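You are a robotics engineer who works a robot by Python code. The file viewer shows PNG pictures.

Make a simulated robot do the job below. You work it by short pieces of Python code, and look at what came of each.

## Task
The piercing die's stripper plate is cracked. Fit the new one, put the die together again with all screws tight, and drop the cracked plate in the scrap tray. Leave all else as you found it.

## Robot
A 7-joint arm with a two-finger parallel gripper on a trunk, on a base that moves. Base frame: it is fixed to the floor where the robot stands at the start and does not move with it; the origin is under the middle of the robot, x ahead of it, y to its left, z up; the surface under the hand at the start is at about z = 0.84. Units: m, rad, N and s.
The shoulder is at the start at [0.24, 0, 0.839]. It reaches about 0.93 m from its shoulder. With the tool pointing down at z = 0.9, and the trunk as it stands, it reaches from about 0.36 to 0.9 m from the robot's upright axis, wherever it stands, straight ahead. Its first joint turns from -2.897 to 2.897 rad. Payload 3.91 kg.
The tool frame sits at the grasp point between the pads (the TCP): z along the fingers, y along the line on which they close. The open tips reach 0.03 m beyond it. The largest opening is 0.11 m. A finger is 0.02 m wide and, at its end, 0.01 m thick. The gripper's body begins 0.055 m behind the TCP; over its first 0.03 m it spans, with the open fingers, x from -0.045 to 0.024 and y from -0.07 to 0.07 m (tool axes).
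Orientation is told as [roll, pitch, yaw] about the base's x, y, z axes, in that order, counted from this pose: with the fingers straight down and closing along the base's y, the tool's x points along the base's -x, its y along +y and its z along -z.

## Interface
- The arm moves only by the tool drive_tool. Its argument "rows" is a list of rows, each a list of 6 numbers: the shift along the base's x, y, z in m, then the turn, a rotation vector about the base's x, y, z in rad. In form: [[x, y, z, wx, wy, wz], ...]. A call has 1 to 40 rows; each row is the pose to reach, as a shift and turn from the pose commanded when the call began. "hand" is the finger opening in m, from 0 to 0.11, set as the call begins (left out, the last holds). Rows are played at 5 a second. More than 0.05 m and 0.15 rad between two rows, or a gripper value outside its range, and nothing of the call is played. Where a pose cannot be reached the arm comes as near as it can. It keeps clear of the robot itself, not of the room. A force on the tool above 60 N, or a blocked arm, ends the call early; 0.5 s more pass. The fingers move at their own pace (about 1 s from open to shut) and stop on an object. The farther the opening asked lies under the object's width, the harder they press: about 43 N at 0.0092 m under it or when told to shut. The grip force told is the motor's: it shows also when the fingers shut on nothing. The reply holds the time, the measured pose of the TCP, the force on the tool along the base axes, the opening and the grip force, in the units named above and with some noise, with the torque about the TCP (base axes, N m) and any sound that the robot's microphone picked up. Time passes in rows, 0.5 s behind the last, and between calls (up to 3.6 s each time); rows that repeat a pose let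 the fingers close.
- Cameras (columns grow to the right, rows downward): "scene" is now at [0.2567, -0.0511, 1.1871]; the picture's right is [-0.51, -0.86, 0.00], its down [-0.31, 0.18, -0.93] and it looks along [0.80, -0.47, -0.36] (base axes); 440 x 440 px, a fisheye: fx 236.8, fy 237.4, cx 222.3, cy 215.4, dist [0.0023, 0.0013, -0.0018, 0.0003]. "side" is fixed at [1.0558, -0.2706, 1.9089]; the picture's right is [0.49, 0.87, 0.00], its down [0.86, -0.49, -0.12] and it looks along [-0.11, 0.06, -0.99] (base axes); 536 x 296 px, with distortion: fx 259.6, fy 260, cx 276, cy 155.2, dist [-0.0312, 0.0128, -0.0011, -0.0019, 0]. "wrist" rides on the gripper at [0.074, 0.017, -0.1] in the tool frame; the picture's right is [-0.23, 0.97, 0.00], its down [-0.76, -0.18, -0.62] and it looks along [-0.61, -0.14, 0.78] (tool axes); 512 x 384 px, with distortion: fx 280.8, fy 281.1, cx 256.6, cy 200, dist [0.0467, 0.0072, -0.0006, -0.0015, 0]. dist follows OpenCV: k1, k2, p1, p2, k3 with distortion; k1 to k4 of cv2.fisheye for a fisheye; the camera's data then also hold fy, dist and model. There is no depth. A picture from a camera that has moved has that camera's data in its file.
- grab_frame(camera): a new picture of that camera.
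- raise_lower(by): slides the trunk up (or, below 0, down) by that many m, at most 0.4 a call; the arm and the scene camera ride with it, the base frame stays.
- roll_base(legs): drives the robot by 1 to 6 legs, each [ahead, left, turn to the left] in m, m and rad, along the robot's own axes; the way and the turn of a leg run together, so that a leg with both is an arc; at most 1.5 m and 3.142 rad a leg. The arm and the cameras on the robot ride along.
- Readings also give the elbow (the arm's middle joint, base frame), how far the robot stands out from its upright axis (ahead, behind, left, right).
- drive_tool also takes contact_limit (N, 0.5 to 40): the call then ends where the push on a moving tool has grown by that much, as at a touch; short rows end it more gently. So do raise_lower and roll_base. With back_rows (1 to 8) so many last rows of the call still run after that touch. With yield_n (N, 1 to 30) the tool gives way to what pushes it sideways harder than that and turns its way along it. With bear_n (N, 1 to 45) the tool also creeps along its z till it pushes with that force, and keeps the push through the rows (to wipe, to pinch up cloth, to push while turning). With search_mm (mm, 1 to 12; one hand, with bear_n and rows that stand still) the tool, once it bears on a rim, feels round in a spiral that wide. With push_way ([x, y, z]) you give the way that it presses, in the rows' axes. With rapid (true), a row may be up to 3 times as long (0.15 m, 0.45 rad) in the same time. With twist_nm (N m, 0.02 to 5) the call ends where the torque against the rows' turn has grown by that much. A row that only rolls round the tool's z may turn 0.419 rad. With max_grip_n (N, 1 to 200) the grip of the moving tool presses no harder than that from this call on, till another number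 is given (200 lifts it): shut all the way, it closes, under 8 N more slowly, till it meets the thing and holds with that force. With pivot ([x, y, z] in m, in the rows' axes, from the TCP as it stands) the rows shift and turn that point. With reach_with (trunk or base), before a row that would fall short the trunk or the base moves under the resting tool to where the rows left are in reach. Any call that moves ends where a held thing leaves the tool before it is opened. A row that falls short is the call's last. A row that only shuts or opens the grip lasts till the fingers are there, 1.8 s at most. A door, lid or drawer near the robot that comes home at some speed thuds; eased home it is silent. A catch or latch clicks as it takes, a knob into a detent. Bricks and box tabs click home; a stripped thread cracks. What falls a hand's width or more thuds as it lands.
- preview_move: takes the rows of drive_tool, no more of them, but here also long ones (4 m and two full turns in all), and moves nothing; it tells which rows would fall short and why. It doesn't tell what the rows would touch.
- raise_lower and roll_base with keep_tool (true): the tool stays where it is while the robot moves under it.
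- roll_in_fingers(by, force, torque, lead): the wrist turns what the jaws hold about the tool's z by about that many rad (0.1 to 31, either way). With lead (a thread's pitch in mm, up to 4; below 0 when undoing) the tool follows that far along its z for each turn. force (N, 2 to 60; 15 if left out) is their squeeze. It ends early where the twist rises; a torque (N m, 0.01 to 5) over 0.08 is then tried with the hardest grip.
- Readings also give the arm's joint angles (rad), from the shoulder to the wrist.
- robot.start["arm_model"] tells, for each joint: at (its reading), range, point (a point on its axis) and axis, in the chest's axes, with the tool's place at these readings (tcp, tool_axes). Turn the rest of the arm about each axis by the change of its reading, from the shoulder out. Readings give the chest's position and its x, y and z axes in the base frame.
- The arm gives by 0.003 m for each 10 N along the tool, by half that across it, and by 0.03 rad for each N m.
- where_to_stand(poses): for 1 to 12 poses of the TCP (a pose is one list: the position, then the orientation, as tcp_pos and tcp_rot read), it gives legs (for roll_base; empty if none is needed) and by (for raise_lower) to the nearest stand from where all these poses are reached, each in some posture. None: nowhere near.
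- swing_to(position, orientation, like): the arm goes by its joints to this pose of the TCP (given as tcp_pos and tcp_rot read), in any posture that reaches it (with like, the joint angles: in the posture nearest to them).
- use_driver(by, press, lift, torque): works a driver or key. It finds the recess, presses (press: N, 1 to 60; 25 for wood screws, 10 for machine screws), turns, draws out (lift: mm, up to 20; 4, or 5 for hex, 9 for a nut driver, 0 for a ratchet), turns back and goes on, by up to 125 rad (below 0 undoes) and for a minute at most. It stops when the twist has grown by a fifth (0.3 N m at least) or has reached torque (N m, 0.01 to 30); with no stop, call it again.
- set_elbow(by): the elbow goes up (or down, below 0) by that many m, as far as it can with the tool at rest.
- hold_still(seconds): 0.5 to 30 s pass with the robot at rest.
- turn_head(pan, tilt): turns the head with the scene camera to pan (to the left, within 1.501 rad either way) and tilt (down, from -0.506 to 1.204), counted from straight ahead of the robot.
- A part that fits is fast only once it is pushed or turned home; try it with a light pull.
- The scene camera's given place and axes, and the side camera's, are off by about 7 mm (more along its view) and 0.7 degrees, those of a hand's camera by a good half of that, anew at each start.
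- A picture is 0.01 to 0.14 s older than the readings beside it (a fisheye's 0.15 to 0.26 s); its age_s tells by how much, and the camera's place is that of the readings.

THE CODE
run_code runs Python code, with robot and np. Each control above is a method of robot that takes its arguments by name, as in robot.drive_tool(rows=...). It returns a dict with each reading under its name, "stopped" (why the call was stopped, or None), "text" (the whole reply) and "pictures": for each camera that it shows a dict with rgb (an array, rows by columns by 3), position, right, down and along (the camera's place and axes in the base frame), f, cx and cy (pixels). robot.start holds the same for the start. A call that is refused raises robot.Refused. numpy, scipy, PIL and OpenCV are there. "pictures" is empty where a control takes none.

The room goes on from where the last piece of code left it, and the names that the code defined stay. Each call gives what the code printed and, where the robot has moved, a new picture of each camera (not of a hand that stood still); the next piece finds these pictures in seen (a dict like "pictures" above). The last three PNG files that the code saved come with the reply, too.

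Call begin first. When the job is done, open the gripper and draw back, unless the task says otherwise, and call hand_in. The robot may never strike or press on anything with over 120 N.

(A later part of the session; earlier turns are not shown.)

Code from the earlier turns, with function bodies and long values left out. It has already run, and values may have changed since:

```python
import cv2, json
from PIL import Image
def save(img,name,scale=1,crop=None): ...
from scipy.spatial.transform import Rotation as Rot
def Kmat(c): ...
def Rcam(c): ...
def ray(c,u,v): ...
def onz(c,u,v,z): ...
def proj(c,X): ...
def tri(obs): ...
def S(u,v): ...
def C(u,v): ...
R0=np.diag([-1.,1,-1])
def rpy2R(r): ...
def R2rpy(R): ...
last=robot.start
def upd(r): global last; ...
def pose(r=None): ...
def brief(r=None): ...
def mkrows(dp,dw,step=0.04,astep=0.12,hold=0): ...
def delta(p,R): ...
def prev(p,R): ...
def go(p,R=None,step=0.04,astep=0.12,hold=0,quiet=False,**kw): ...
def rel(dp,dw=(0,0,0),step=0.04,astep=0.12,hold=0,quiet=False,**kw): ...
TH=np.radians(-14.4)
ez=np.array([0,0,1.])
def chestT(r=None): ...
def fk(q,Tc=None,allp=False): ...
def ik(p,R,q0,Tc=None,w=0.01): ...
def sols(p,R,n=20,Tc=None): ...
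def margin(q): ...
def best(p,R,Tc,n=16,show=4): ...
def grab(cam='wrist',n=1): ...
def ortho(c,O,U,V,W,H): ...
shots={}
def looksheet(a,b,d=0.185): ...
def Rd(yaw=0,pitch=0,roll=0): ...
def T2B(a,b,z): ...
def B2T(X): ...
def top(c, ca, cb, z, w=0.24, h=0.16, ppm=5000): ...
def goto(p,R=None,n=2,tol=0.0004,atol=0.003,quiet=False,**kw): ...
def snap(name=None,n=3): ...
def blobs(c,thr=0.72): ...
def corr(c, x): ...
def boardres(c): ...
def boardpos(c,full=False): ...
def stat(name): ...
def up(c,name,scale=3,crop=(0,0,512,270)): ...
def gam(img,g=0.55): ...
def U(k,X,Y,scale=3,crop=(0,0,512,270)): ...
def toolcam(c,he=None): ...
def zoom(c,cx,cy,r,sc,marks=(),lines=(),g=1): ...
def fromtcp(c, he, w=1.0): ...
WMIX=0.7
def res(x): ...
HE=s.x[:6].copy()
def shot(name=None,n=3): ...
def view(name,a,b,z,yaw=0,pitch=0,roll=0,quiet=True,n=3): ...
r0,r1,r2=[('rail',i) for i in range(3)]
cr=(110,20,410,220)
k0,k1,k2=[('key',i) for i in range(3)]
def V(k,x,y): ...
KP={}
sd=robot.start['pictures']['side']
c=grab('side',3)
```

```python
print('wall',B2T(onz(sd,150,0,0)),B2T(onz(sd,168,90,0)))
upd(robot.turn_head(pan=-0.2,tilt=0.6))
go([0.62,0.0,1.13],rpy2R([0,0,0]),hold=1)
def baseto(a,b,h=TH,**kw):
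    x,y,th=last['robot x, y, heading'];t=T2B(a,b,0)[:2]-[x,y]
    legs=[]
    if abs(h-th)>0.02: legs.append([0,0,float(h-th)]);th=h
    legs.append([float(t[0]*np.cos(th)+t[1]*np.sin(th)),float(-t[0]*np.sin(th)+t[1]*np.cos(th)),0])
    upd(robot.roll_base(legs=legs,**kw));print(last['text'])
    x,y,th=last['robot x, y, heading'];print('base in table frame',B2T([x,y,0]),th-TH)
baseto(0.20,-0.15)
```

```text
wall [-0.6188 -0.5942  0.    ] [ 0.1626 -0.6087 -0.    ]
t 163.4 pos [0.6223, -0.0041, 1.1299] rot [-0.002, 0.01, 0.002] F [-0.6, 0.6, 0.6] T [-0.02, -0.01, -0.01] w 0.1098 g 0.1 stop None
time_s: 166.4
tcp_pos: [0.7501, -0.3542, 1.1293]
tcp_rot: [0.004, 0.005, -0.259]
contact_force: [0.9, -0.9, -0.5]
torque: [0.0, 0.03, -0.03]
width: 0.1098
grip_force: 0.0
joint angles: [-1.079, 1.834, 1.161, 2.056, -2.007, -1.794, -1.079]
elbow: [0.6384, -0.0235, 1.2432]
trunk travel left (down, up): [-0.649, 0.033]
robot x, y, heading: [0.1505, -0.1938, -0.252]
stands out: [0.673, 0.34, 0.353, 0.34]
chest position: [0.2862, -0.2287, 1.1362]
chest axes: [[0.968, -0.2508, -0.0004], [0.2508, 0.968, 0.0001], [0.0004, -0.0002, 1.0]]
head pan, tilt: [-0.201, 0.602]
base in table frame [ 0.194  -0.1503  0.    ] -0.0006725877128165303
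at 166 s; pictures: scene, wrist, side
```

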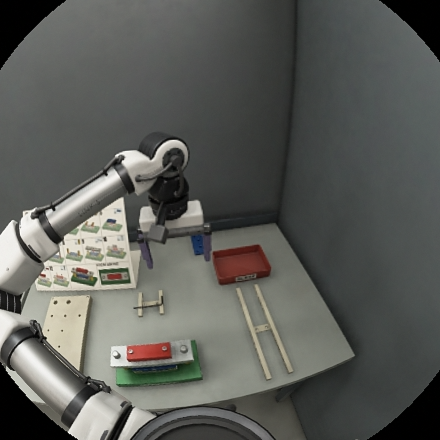

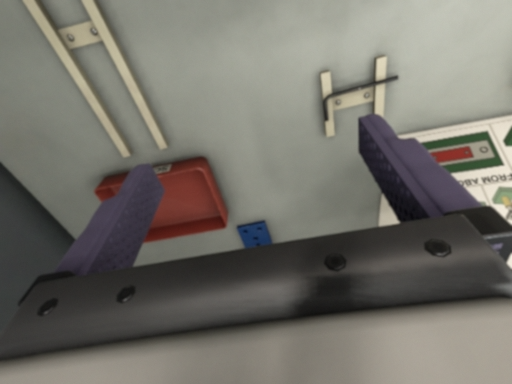

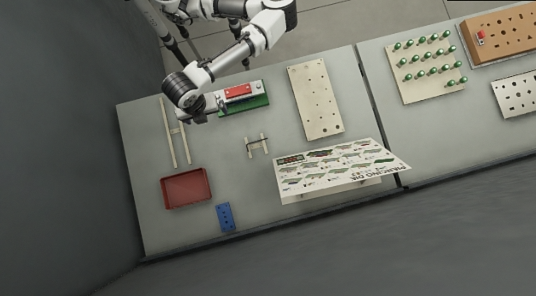

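```python
c=shot('chk')
print(proj(c,[T2B(*KP['scrL']),T2B(*KP['scrR']),T2B(0.751,-0.3346,0.8456),T2B(0.7516,-0.3649,0.8447)]))
mk=proj(c,[T2B(*KP['scrL']),T2B(*KP['scrR']),T2B(0.751,-0.3346,0.8456),T2B(0.7516,-0.3649,0.8447),T2B(*KP['longend'])])
Image.fromarray(np.hstack([zoom(c,360,95,45,7,mk),zoom(c,85,45,45,7,mk)])).save('a.png')
view(('new',0),1.10,-0.225,0.97,0,-0.1)
view(('new',1),1.12,-0.225,0.93,0,-0.2)
print(last['joint angles'],last['elbow'],last['chest position'])
up(shots[('new',0)],'b.png');up(shots[('new',1)],'c.png',5,(130,20,390,230))
```

```text
[[365.4318  95.8451]
 [337.0004 102.7934]
 [ 91.4855  30.8725]
 [ 68.5721  37.5954]]
[-0.44, 1.59, 1.595, 1.103, -1.471, -1.398, -0.675] [0.7434, -0.2239, 1.1358] [0.2857, -0.2298, 1.1281]
at 170 s; pictures: scene, wrist, side, a.png, b.png, c.png
```

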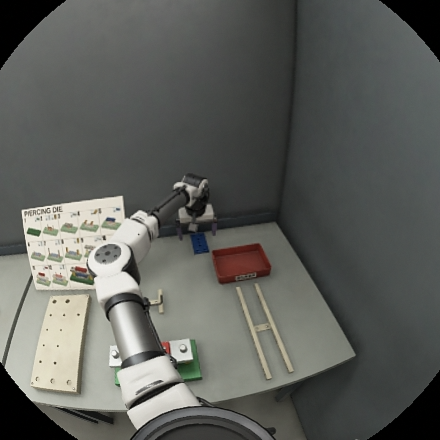

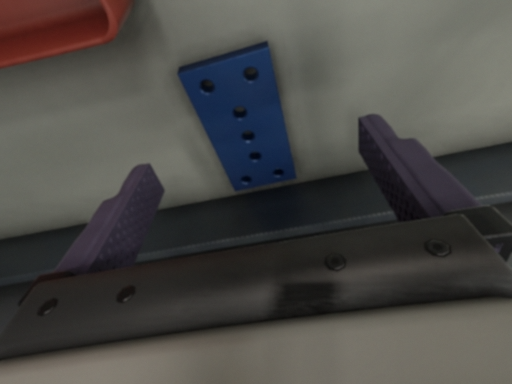

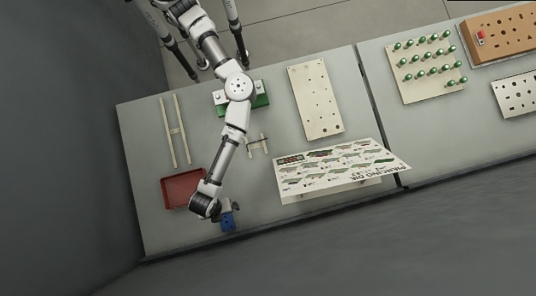

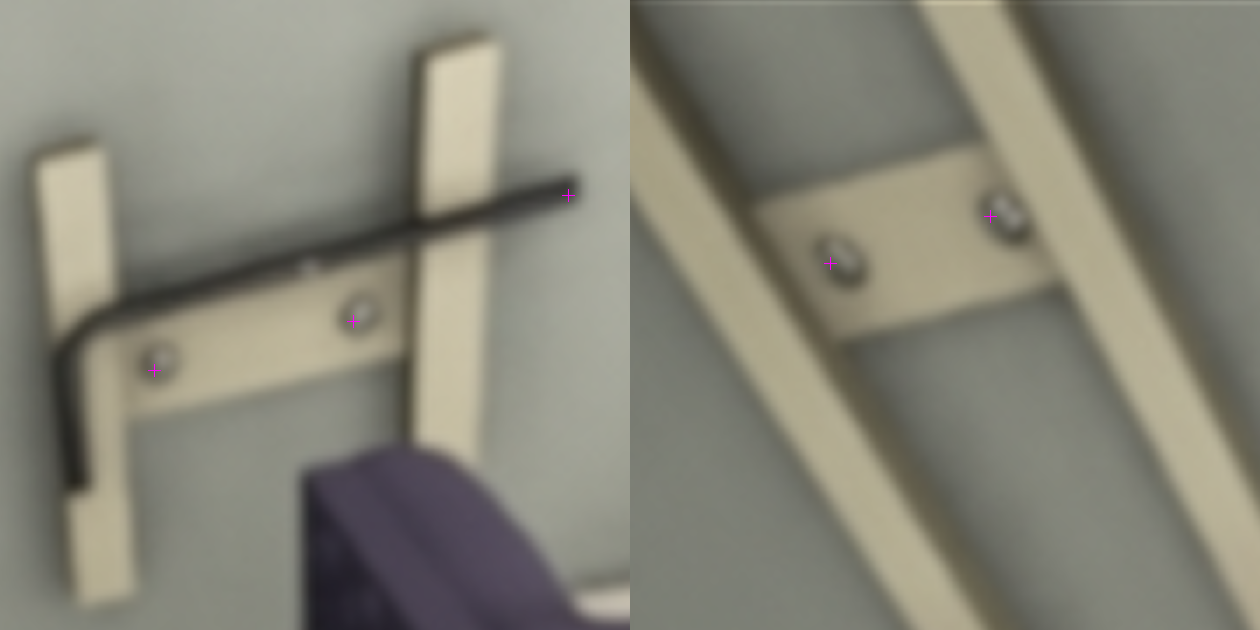

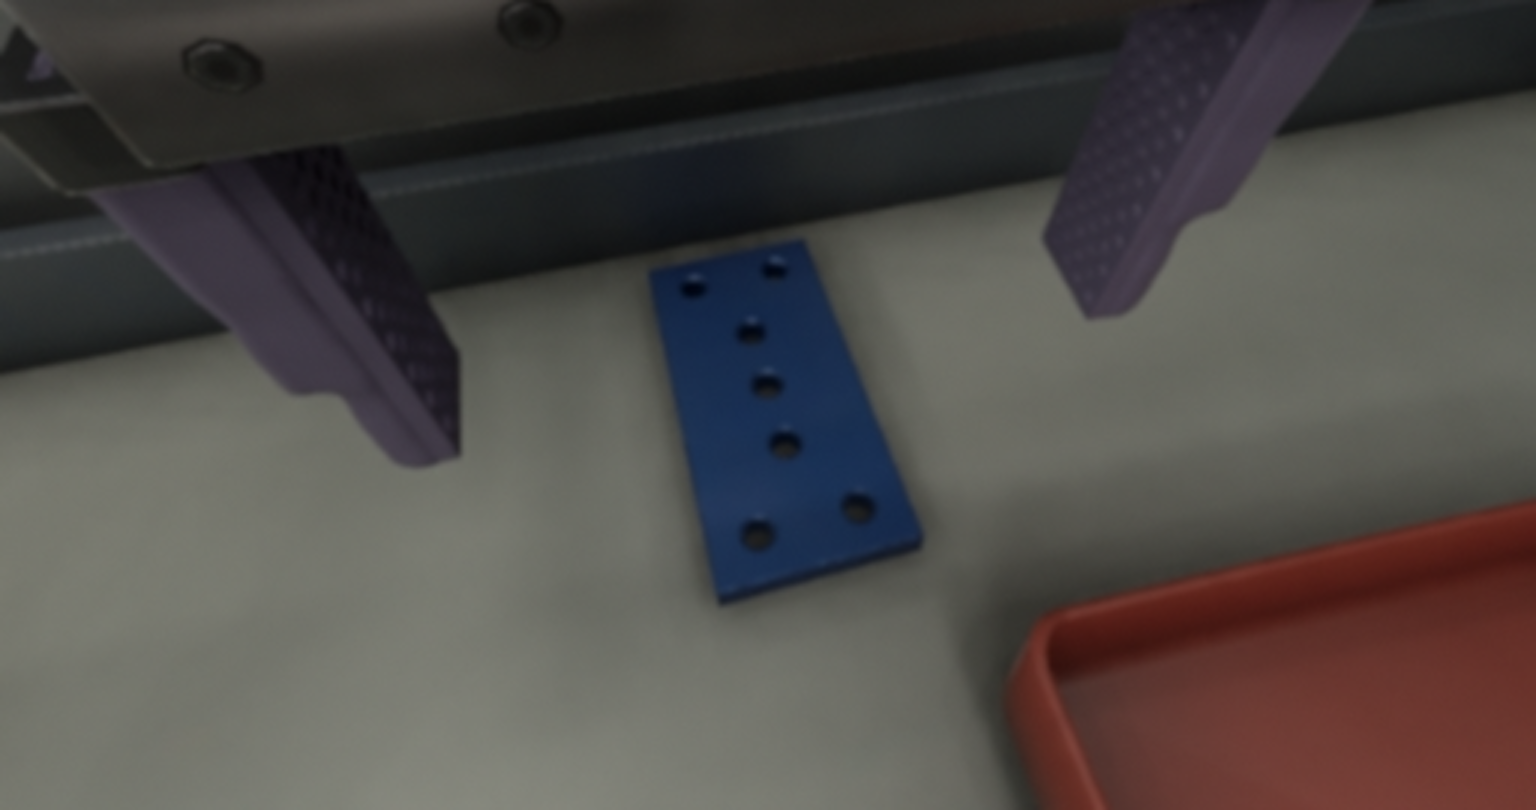

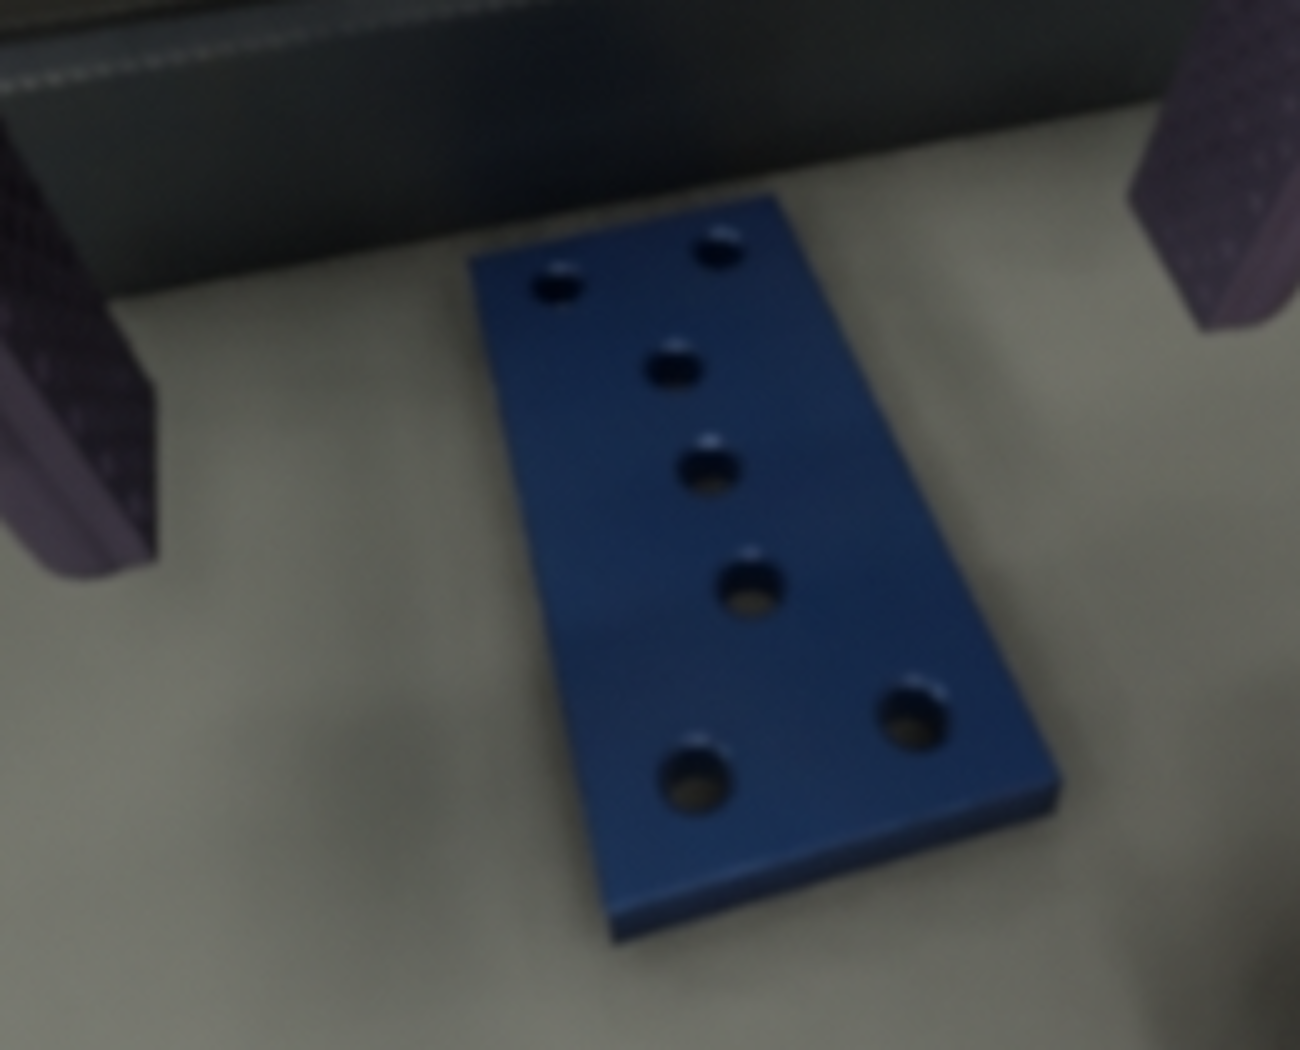

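```python
n0,n1=('new',0),('new',1)
cr1=(130,20,390,230)
def W(x,y): return U(n1,x,y,5,cr1)
NP={}
for k,v in {'FL':[U(n0,719,596),W(610,912)],'FR':[U(n0,923,536),W(1062,775)],'BL':[U(n0,649,270),W(468,260)],'BR':[U(n0,804,239),W(776,194)]}.items():
    X,e=tri(v);print(k,B2T(X),e,B2T(onz(*v[0],0.849)),B2T(onz(*v[1],0.849)));NP[k]=B2T(onz(*v[1],0.849))
cen=np.mean(list(NP.values()),0);print(cen)
ims=[]
for k in (n0,n1):
    d=dict(shots[k]);d['rgb']=gam(d['rgb'],0.5);ims.append(top(d,cen[0],cen[1],0.849,0.08,0.13,8000))
Image.fromarray(np.hstack(ims)).save('a.png')
for a,pi in [(cen[0],0),(cen[0]-0.01,0),(cen[0],-0.1)]:
    print(prev(T2B(a,cen[1],0.872),Rd(0,pi)))
```

```text
FL [ 1.0886 -0.2075  0.8654] [array([-0.4,  0.2]), array([ 0.5, -0.2])] [ 1.0947 -0.2074  0.849 ] [ 1.0955 -0.2079  0.849 ]
FR [ 1.0913 -0.2585  0.864 ] [array([-0., -0.]), array([0., 0.])] [ 1.097  -0.2624  0.849 ] [ 1.0977 -0.2635  0.849 ]
BL [ 1.2066 -0.2042  0.8474] [array([ 0.1, -0. ]), array([-0.1,  0. ])] [ 1.2052 -0.2043  0.849 ] [ 1.2049 -0.2042  0.849 ]
BR [ 1.2025 -0.2587  0.8529] [array([-0.2, -0. ]), array([0.2, 0. ])] [ 1.206  -0.2594  0.849 ] [ 1.2066 -0.2601  0.849 ]
[ 1.1512 -0.2339  0.849 ]
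would fall short: row 2 (row 2: the arm is stretched; short by 0.003 m and 0.0 rad; the last pose is in reach with the trunk moved by -0.05 m; with reach_with the robot looks for a place from which the rows are in reach)
every row is in reach
every row is in reach
at 170 s; pictures: scene, wrist, side, a.png
```

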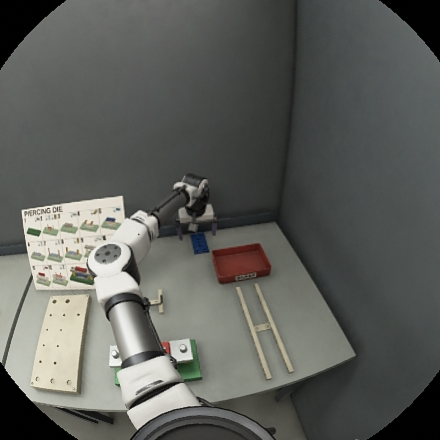

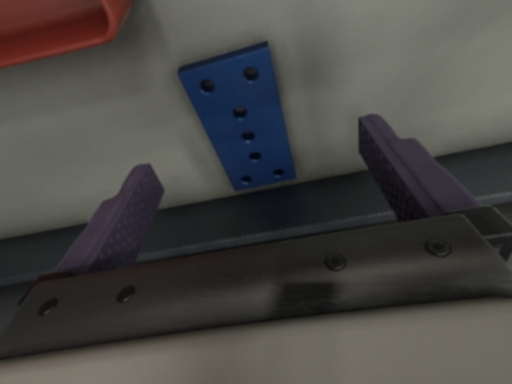

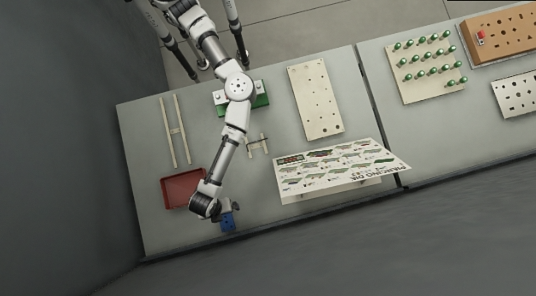

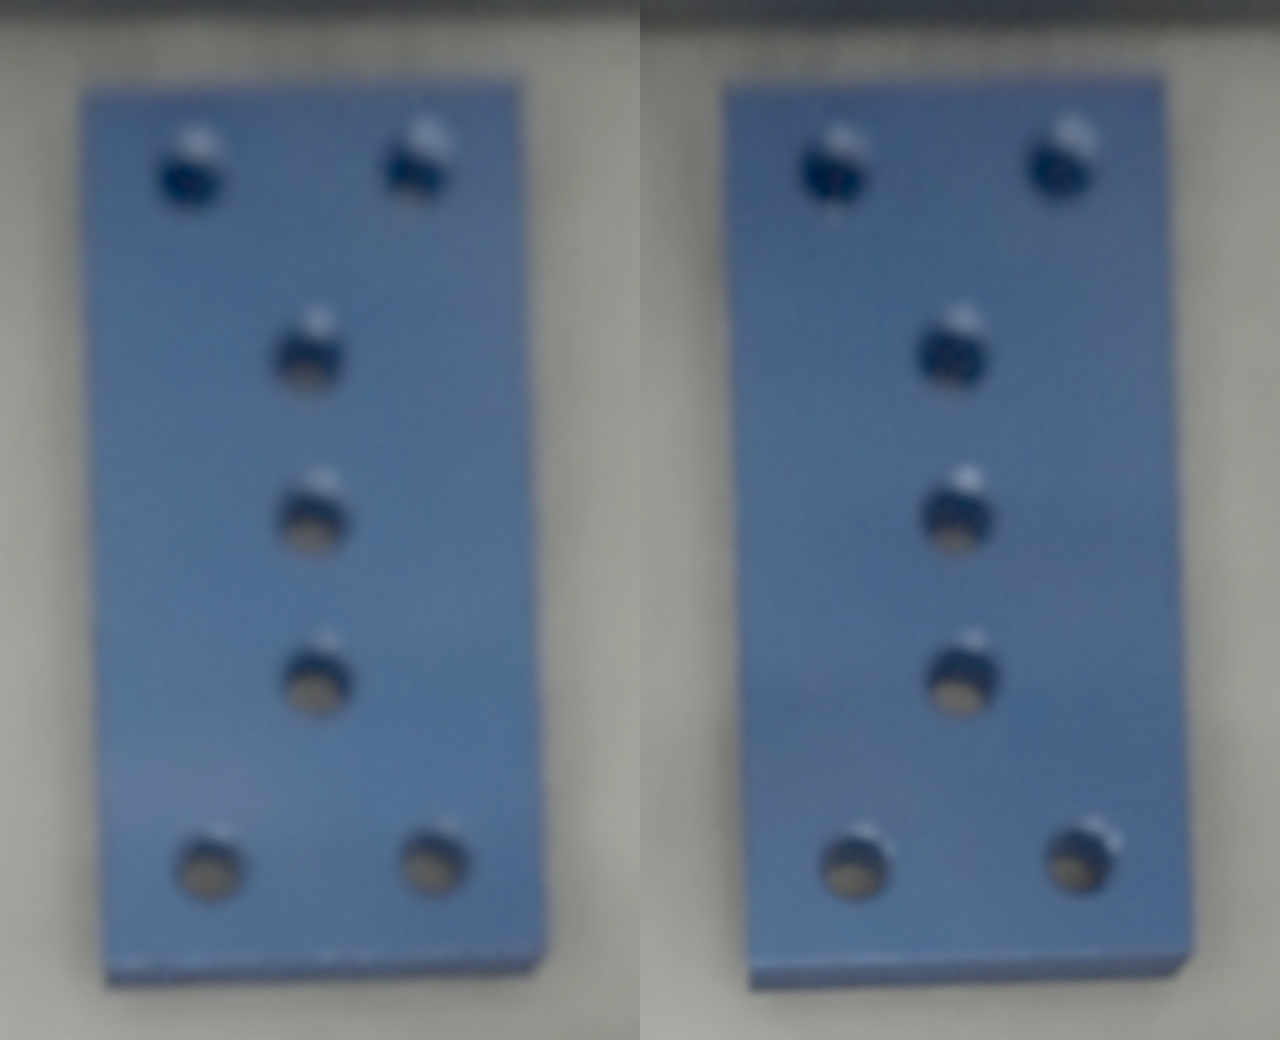

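```python
def tb(): 
    p,R=pose();return B2T(p)
def tbrief(r=None):
    r=r or last
    p,R=pose(r);e=Rot.from_matrix(Rot.from_euler('z',-TH).as_matrix()@R@R0).as_euler('xyz')
    print('t',r['time_s'],'abz',B2T(p),'rpy',np.round(e,3),'F',np.round(B2T(r['contact_force']),1),'T',np.round(B2T(r['torque']),2),'w',r['width'],'g',r['grip_force'],'stop',r['stopped'])
    for l in r['text'].split('\n'):
        if any(s in l.lower() for s in ('sound','heard','click','thud','short','mean')): print('   ',l)
brief=tbrief
goto(T2B(1.141,-0.2342,0.90),Rd(0.032),n=1,hand=0.08)
print(last['joint angles'])
c=shot();up(c,'a.png')
```

```text
t 171.7 abz [ 1.1403 -0.2338  0.8998] rpy [0.004 0.    0.034] F [-0.2  0.1  0.3] T [ 0.   -0.01  0.03] w 0.08 g 0.1 stop None
    mean force: [-0.67, 0.38, -0.3]
[-0.168, 1.539, 1.576, 0.56, -1.555, -1.543, -0.429]
at 172 s; pictures: scene, wrist, side, a.png
```

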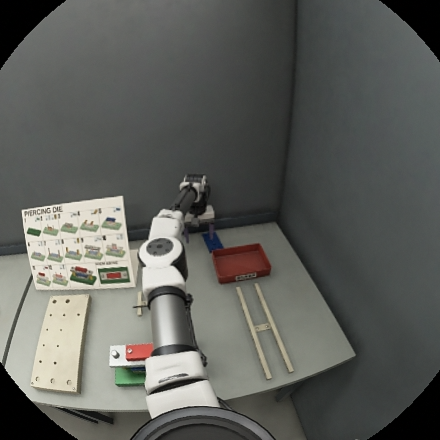

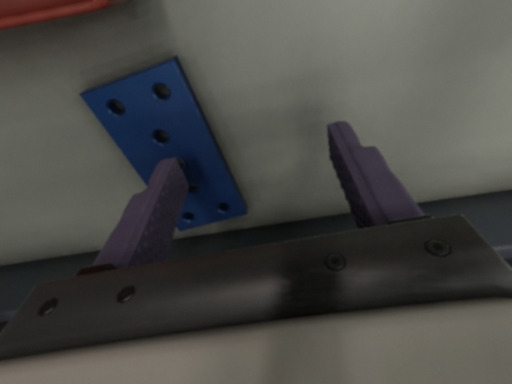

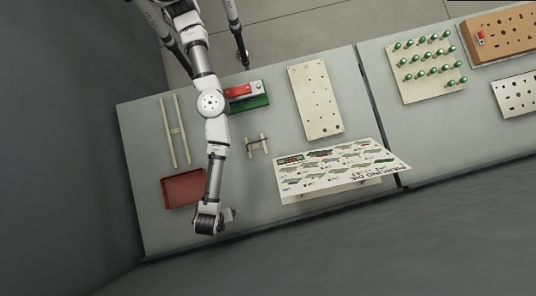

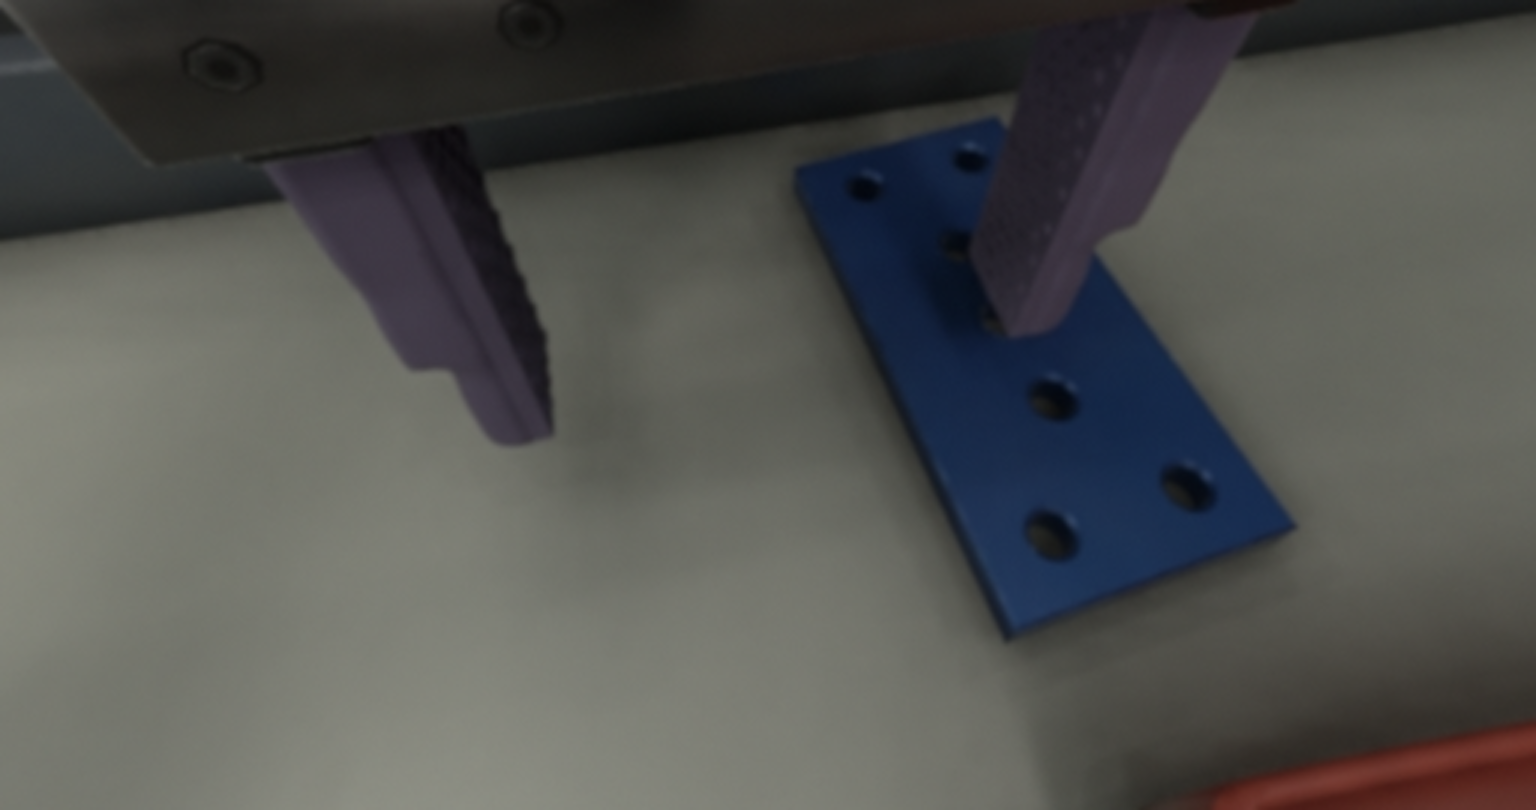

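```python
print(last['text'])
cN=shot(('new',2))
for k,(x,y) in {'FL':(1010,631),'FR':(1297,524),'BL':(795,170),'BR':(998,119)}.items(): print(k,B2T(onz(*U(cN,x,y),0.849)))
print(B2T(cN['position']),B2T(cN['raw']['position']))
ims=[]
for k in (n0,n1,('new',2)):
    d=dict(shots[k]);d['rgb']=gam(d['rgb'],0.5);ims.append(top(d,1.13,-0.26,0.849,0.2,0.22,2500))
Image.fromarray(np.hstack(ims)).save('a.png')
c=grab('scene',3);save(c['rgb'],'b.png',8,(150,165,290,295))
```

```text
time_s: 171.7
tcp_pos: [1.0463, -0.51, 0.8998]
tcp_rot: [0.004, 0.0, -0.217]
contact_force: [-0.2, 0.2, 0.3]
mean force: [-0.67, 0.38, -0.3]
torque: [0.0, -0.01, 0.03]
width: 0.08
grip_force: 0.1
joint angles: [-0.168, 1.539, 1.576, 0.56, -1.555, -1.543, -0.429]
elbow: [0.7377, -0.321, 1.1139]
joints allow a turn about the tool's z of: [3.316, -2.443]
trunk travel left (down, up): [-0.644, 0.038]
robot x, y, heading: [0.1508, -0.1943, -0.252]
stands out: [0.994, 0.34, 0.34, 0.34]
chest position: [0.2857, -0.23, 1.1281]
chest axes: [[0.9681, -0.2507, -0.0001], [0.2507, 0.9681, 0.0001], [0.0, -0.0001, 1.0]]
head pan, tilt: [-0.201, 0.602]
FL [ 1.0904 -0.2632  0.849 ]
FR [ 1.0978 -0.3195  0.849 ]
BL [ 1.1979 -0.2504  0.849 ]
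BR [ 1.2044 -0.3054  0.849 ]
[ 1.0642 -0.2175  1.0054] [ 1.0654 -0.2184  1.0013]
at 172 s; pictures: a.png, b.png
```

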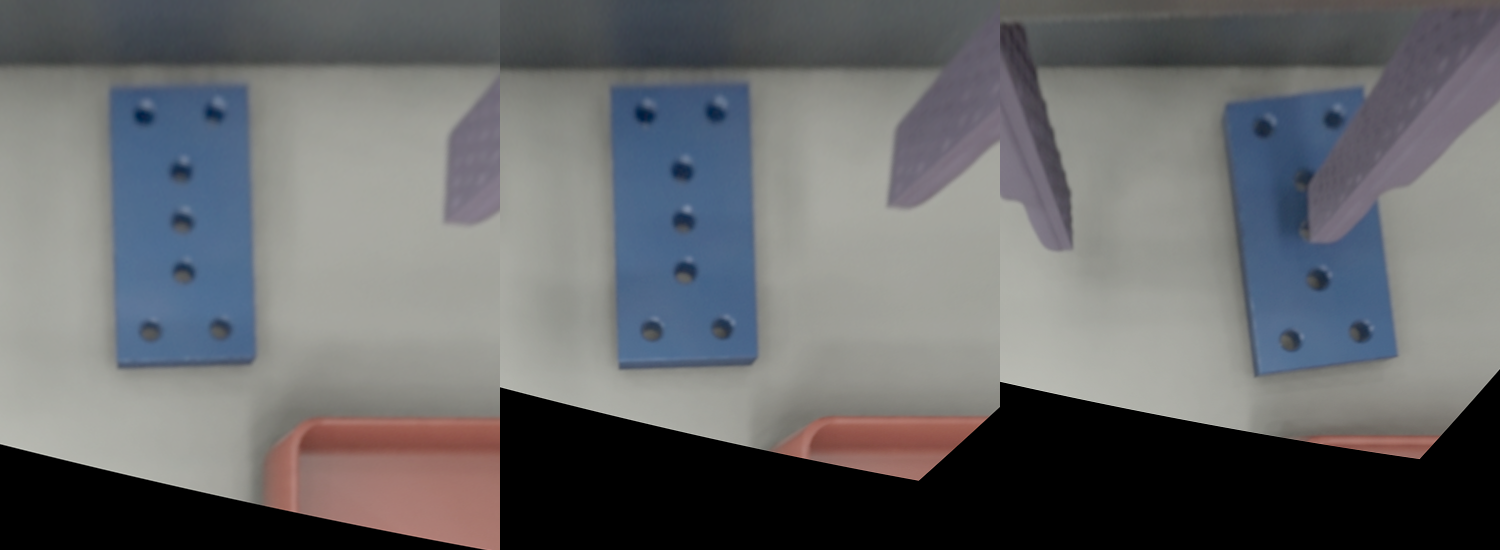

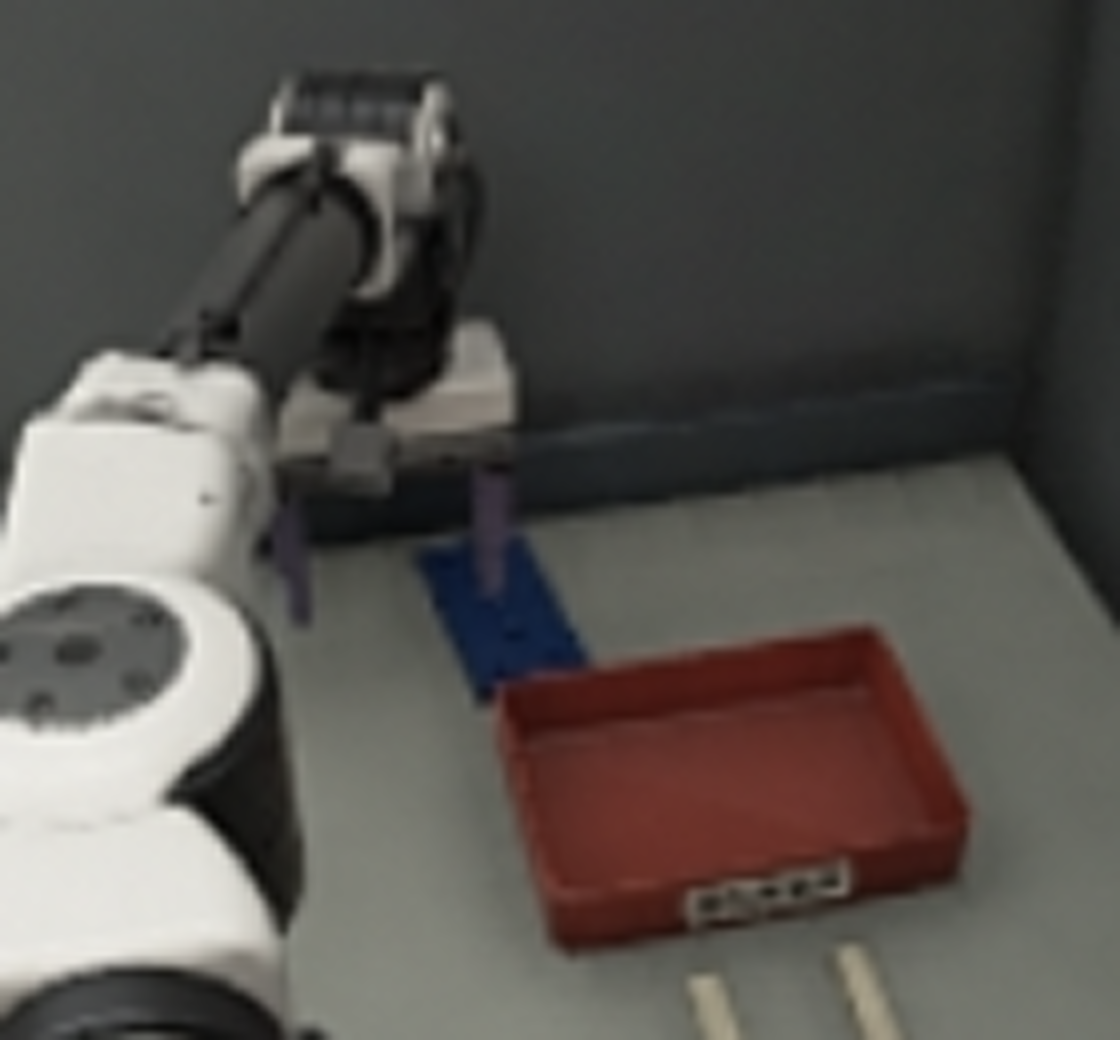

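```python
def bluemask(c):
    im=c['rgb'].astype(float);r,g,b=im[...,0],im[...,1],im[...,2]
    return (b-r)/(r+g+b+1)
def findplate(c,z,a,b,w=0.2):
    d=dict(c);im=top(d,a,b,z,w,w,4000).astype(float)
    m=((im[...,2]-im[...,0])/(im.sum(2)+1)>0.17).astype(np.uint8)
    m=cv2.morphologyEx(m,cv2.MORPH_OPEN,np.ones((5,5),np.uint8))
    cs,_=cv2.findContours(m,cv2.RETR_EXTERNAL,cv2.CHAIN_APPROX_NONE);cc=max(cs,key=cv2.contourArea)
    (x,y),(W_,H_),ang=cv2.minAreaRect(cc)
    return np.array([a+w/2-(y+.5)/4000,b+w/2-(x+.5)/4000]),W_/4,H_/4,ang
Rg=Rd(0.125,-0.12)
go(T2B(1.135,-0.25,0.92),Rg,quiet=True)
goto(T2B(1.1476-0.0036-0.003,-0.2846-0.0008,0.905),Rg,n=1)
c=shot(('new',3));print(findplate(c,0.849,1.13,-0.28),last['joint angles'])
up(c,'a.png')
```

```text
t 174.2 abz [ 1.1391 -0.2855  0.905 ] rpy [-0.004 -0.126  0.125] F [-0.1  0.1  0.3] T [ 0.   -0.01  0.  ] w 0.08 g 0.0 stop None
    mean force: [-0.02, -0.15, 0.0]
(array([ 1.1476, -0.2848]), 110.6856918334961, 55.8952751159668, 82.62408447265625) [-0.188, 1.532, 1.58, 0.764, -1.475, -1.438, -0.707]
at 174 s; pictures: scene, wrist, side, a.png
```

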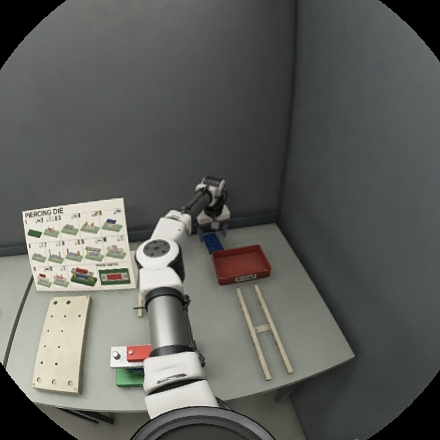

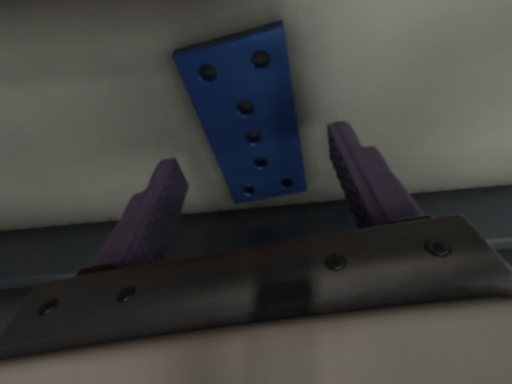

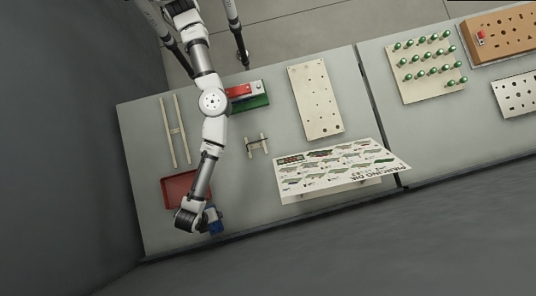

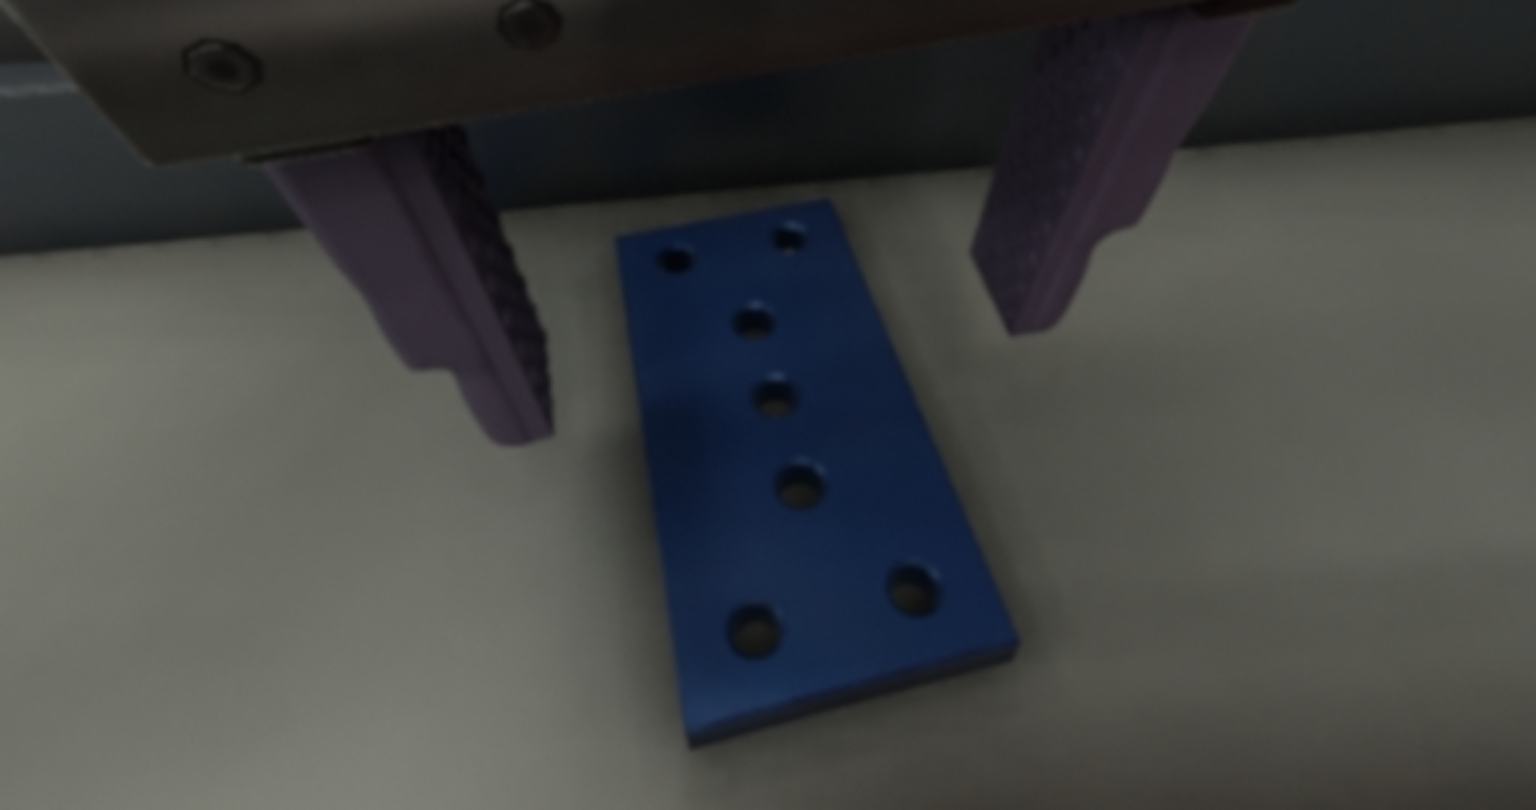

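```python
def down(d,lim=4,step=0.003,way=None,**kw):
    way=-ez if way is None else np.array(way)
    return rel(way*d,step=step,contact_limit=lim,**kw)
rel(T2B(0.002,0,-0.022),hold=1)
down(0.018,4,0.0015)
print(last['text'])
upd(robot.hold_still(seconds=0.6));brief()
c=shot(('new',4));up(c,'a.png')
```

```text
t 175.1 abz [ 1.1414 -0.2854  0.8843] rpy [-0.004 -0.125  0.125] F [-0.5 -0.3  0.1] T [-0.01  0.02  0.03] w 0.08 g 0.2 stop None
t 177.9 abz [ 1.1401 -0.2834  0.8703] rpy [-0.004 -0.125  0.125] F [-0.1 -0.1  1.4] T [ 0.02 -0.    0.02] w 0.08 g 0.1 stop stopped in row 12: the force on the tool changed by as much as was asked; the commanded pose now lies on the row's line, as far along as the tool got
time_s: 177.9
tcp_pos: [1.0338, -0.558, 0.8703]
tcp_rot: [-0.004, -0.125, -0.126]
contact_force: [-0.1, -0.1, 1.4]
torque: [0.02, -0.01, 0.02]
width: 0.08
grip_force: 0.1
joint angles: [-0.171, 1.48, 1.578, 0.724, -1.442, -1.4, -0.689]
elbow: [0.7357, -0.3219, 1.1049]
joints allow a turn about the tool's z of: [3.665, -2.269]
trunk travel left (down, up): [-0.651, 0.031]
robot x, y, heading: [0.1508, -0.1943, -0.252]
stands out: [0.987, 0.34, 0.34, 0.34]
chest position: [0.285, -0.2303, 1.1362]
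chest axes: [[0.9681, -0.2507, 0.0001], [0.2507, 0.9681, 0.0], [-0.0001, 0.0001, 1.0]]
head pan, tilt: [-0.201, 0.602]
stopped in row 12: the force on the tool changed by as much as was asked; the commanded pose now lies on the row's line, as far along as the tool got
t 178.5 abz [ 1.1399 -0.2846  0.871 ] rpy [-0.004 -0.125  0.125] F [-0.5 -0.8  0.3] T [-0.    0.02  0.  ] w 0.08 g 0.0 stop None
    mean force: [-0.05, -0.09, 0.08]
at 178 s; pictures: scene, wrist, side, a.png
```

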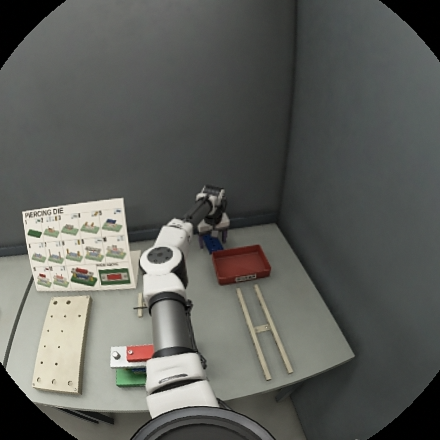

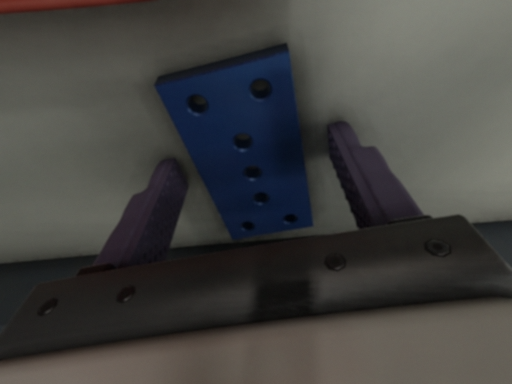

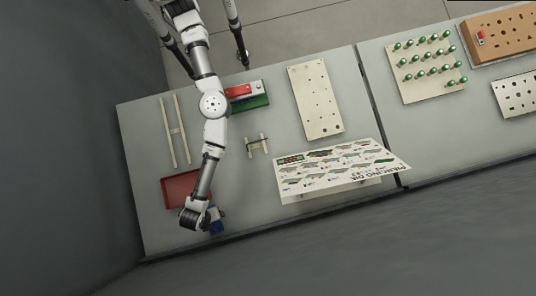

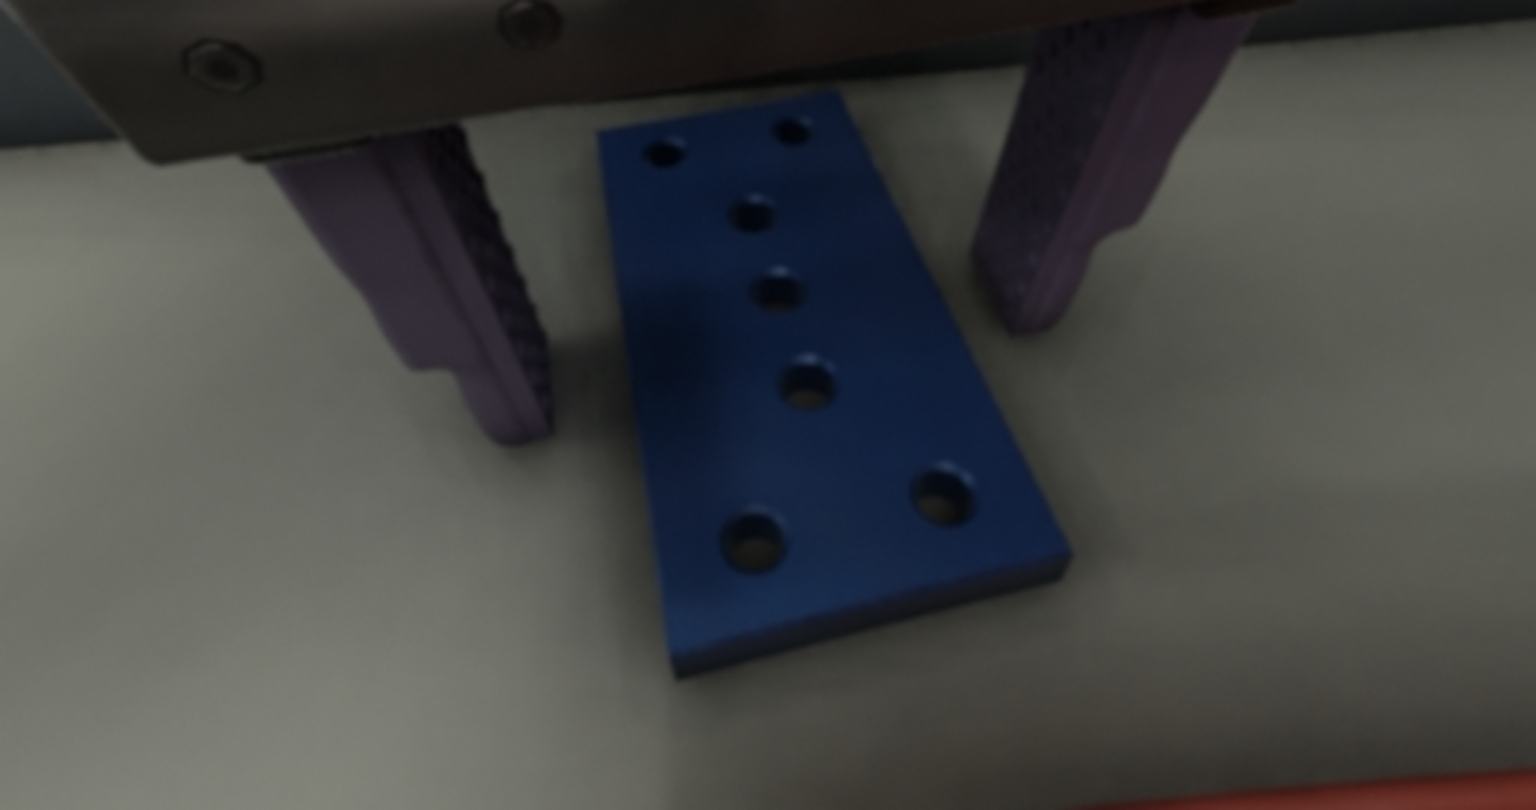

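```python
def grip(w,n=6,**kw):
    r=upd(robot.drive_tool(rows=[[0]*6]*n,hand=w,**kw));brief();return r
rel([0,0,0.001],hold=1)
grip(0.0,8)
c=shot(('new',5))
rel([0,0,0.01],step=0.004,hold=3)
rel(T2B(-0.01,0,0.06),step=0.02,hold=4)
c=shot(('new',6));up(c,'a.png')
```

```text
t 179.1 abz [ 1.1396 -0.2837  0.8725] rpy [-0.004 -0.125  0.125] F [-0.   0.5 -0.3] T [-0.03  0.    0.  ] w 0.08 g 0.0 stop None
t 181.2 abz [ 1.1396 -0.2837  0.8727] rpy [-0.006 -0.124  0.123] F [ 0.8  0.5 -0.5] T [-0.09  0.13  0.02] w 0.0561 g 42.5 stop None
    mean force: [-0.34, -0.28, 0.24]
t 182.5 abz [ 1.1402 -0.2844  0.8811] rpy [-0.004 -0.119  0.123] F [-0.2  0.  -4.6] T [0.02 0.   0.02] w 0.0561 g 43.3 stop None
    mean force: [0.17, 0.23, -4.48]
t 184.2 abz [ 1.1313 -0.2842  0.9405] rpy [-0.004 -0.119  0.123] F [-0.   0.5 -5.4] T [ 0.03  0.05 -0.02] w 0.0561 g 43.0 stop None
    mean force: [-0.07, 0.08, -4.01]
at 184 s; pictures: scene, wrist, side, a.png
```

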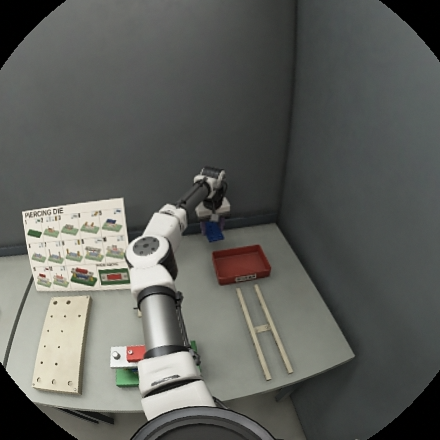

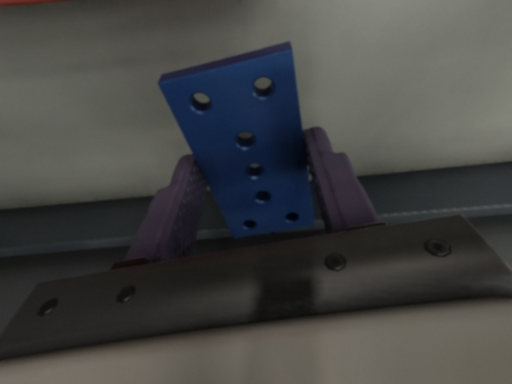

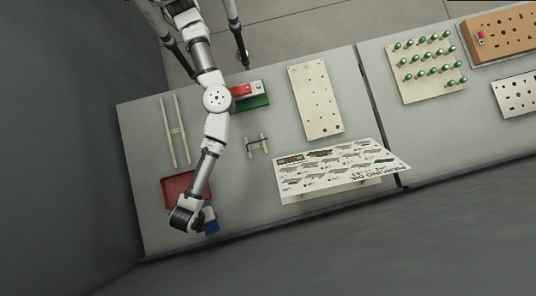

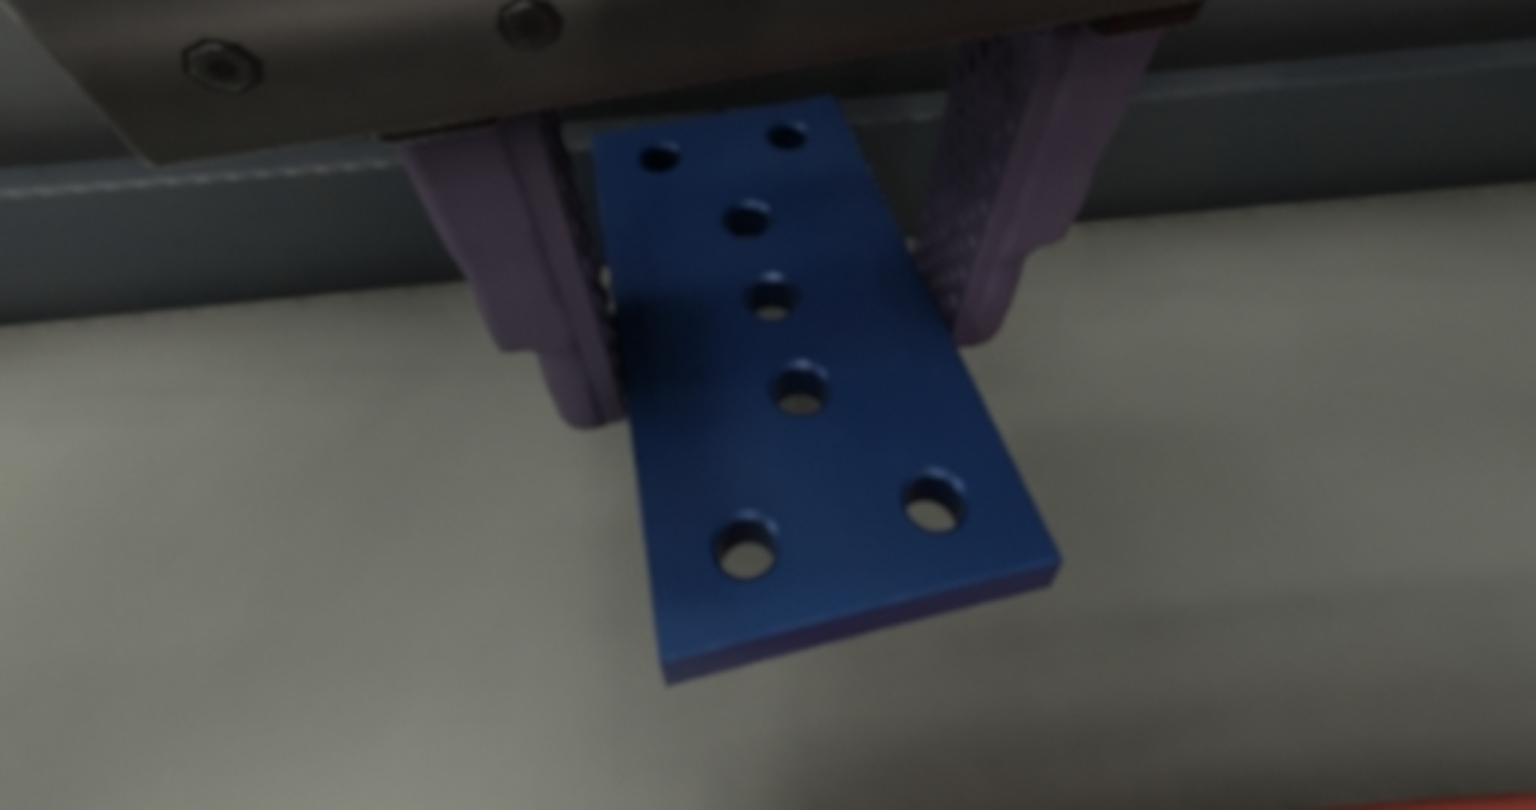

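```python
go(T2B(1.05,-0.28,0.98),Rd(0.0,-0.12),step=0.03,quiet=True)
Rp=Rd(-np.pi/2,-0.12)
print(prev(T2B(0.82,-0.345,0.98),Rp))
go(T2B(0.82,-0.345,0.98),Rp,step=0.03,astep=0.1)
goto(T2B(0.82,-0.344,0.90),Rp,n=1,step=0.02)
print(last['joint angles'])
c=shot();up(c,'a.png')
```

```text
every row is in reach
t 189.3 abz [ 0.8215 -0.3448  0.9805] rpy [ 0.006 -0.123 -1.569] F [-0.3 -0.9 -5. ] T [ 0.03 -0.   -0.01] w 0.0561 g 42.8 stop None
t 191.5 abz [ 0.8199 -0.3433  0.9009] rpy [-0.002 -0.118 -1.566] F [-0.   0.5 -3.5] T [0.04 0.01 0.03] w 0.0561 g 42.9 stop None
    mean force: [0.1, 0.44, -4.31]
[-0.644, 1.447, 1.6, 2.089, -1.466, -1.489, 0.12]
at 192 s; pictures: scene, wrist, side, a.png
```

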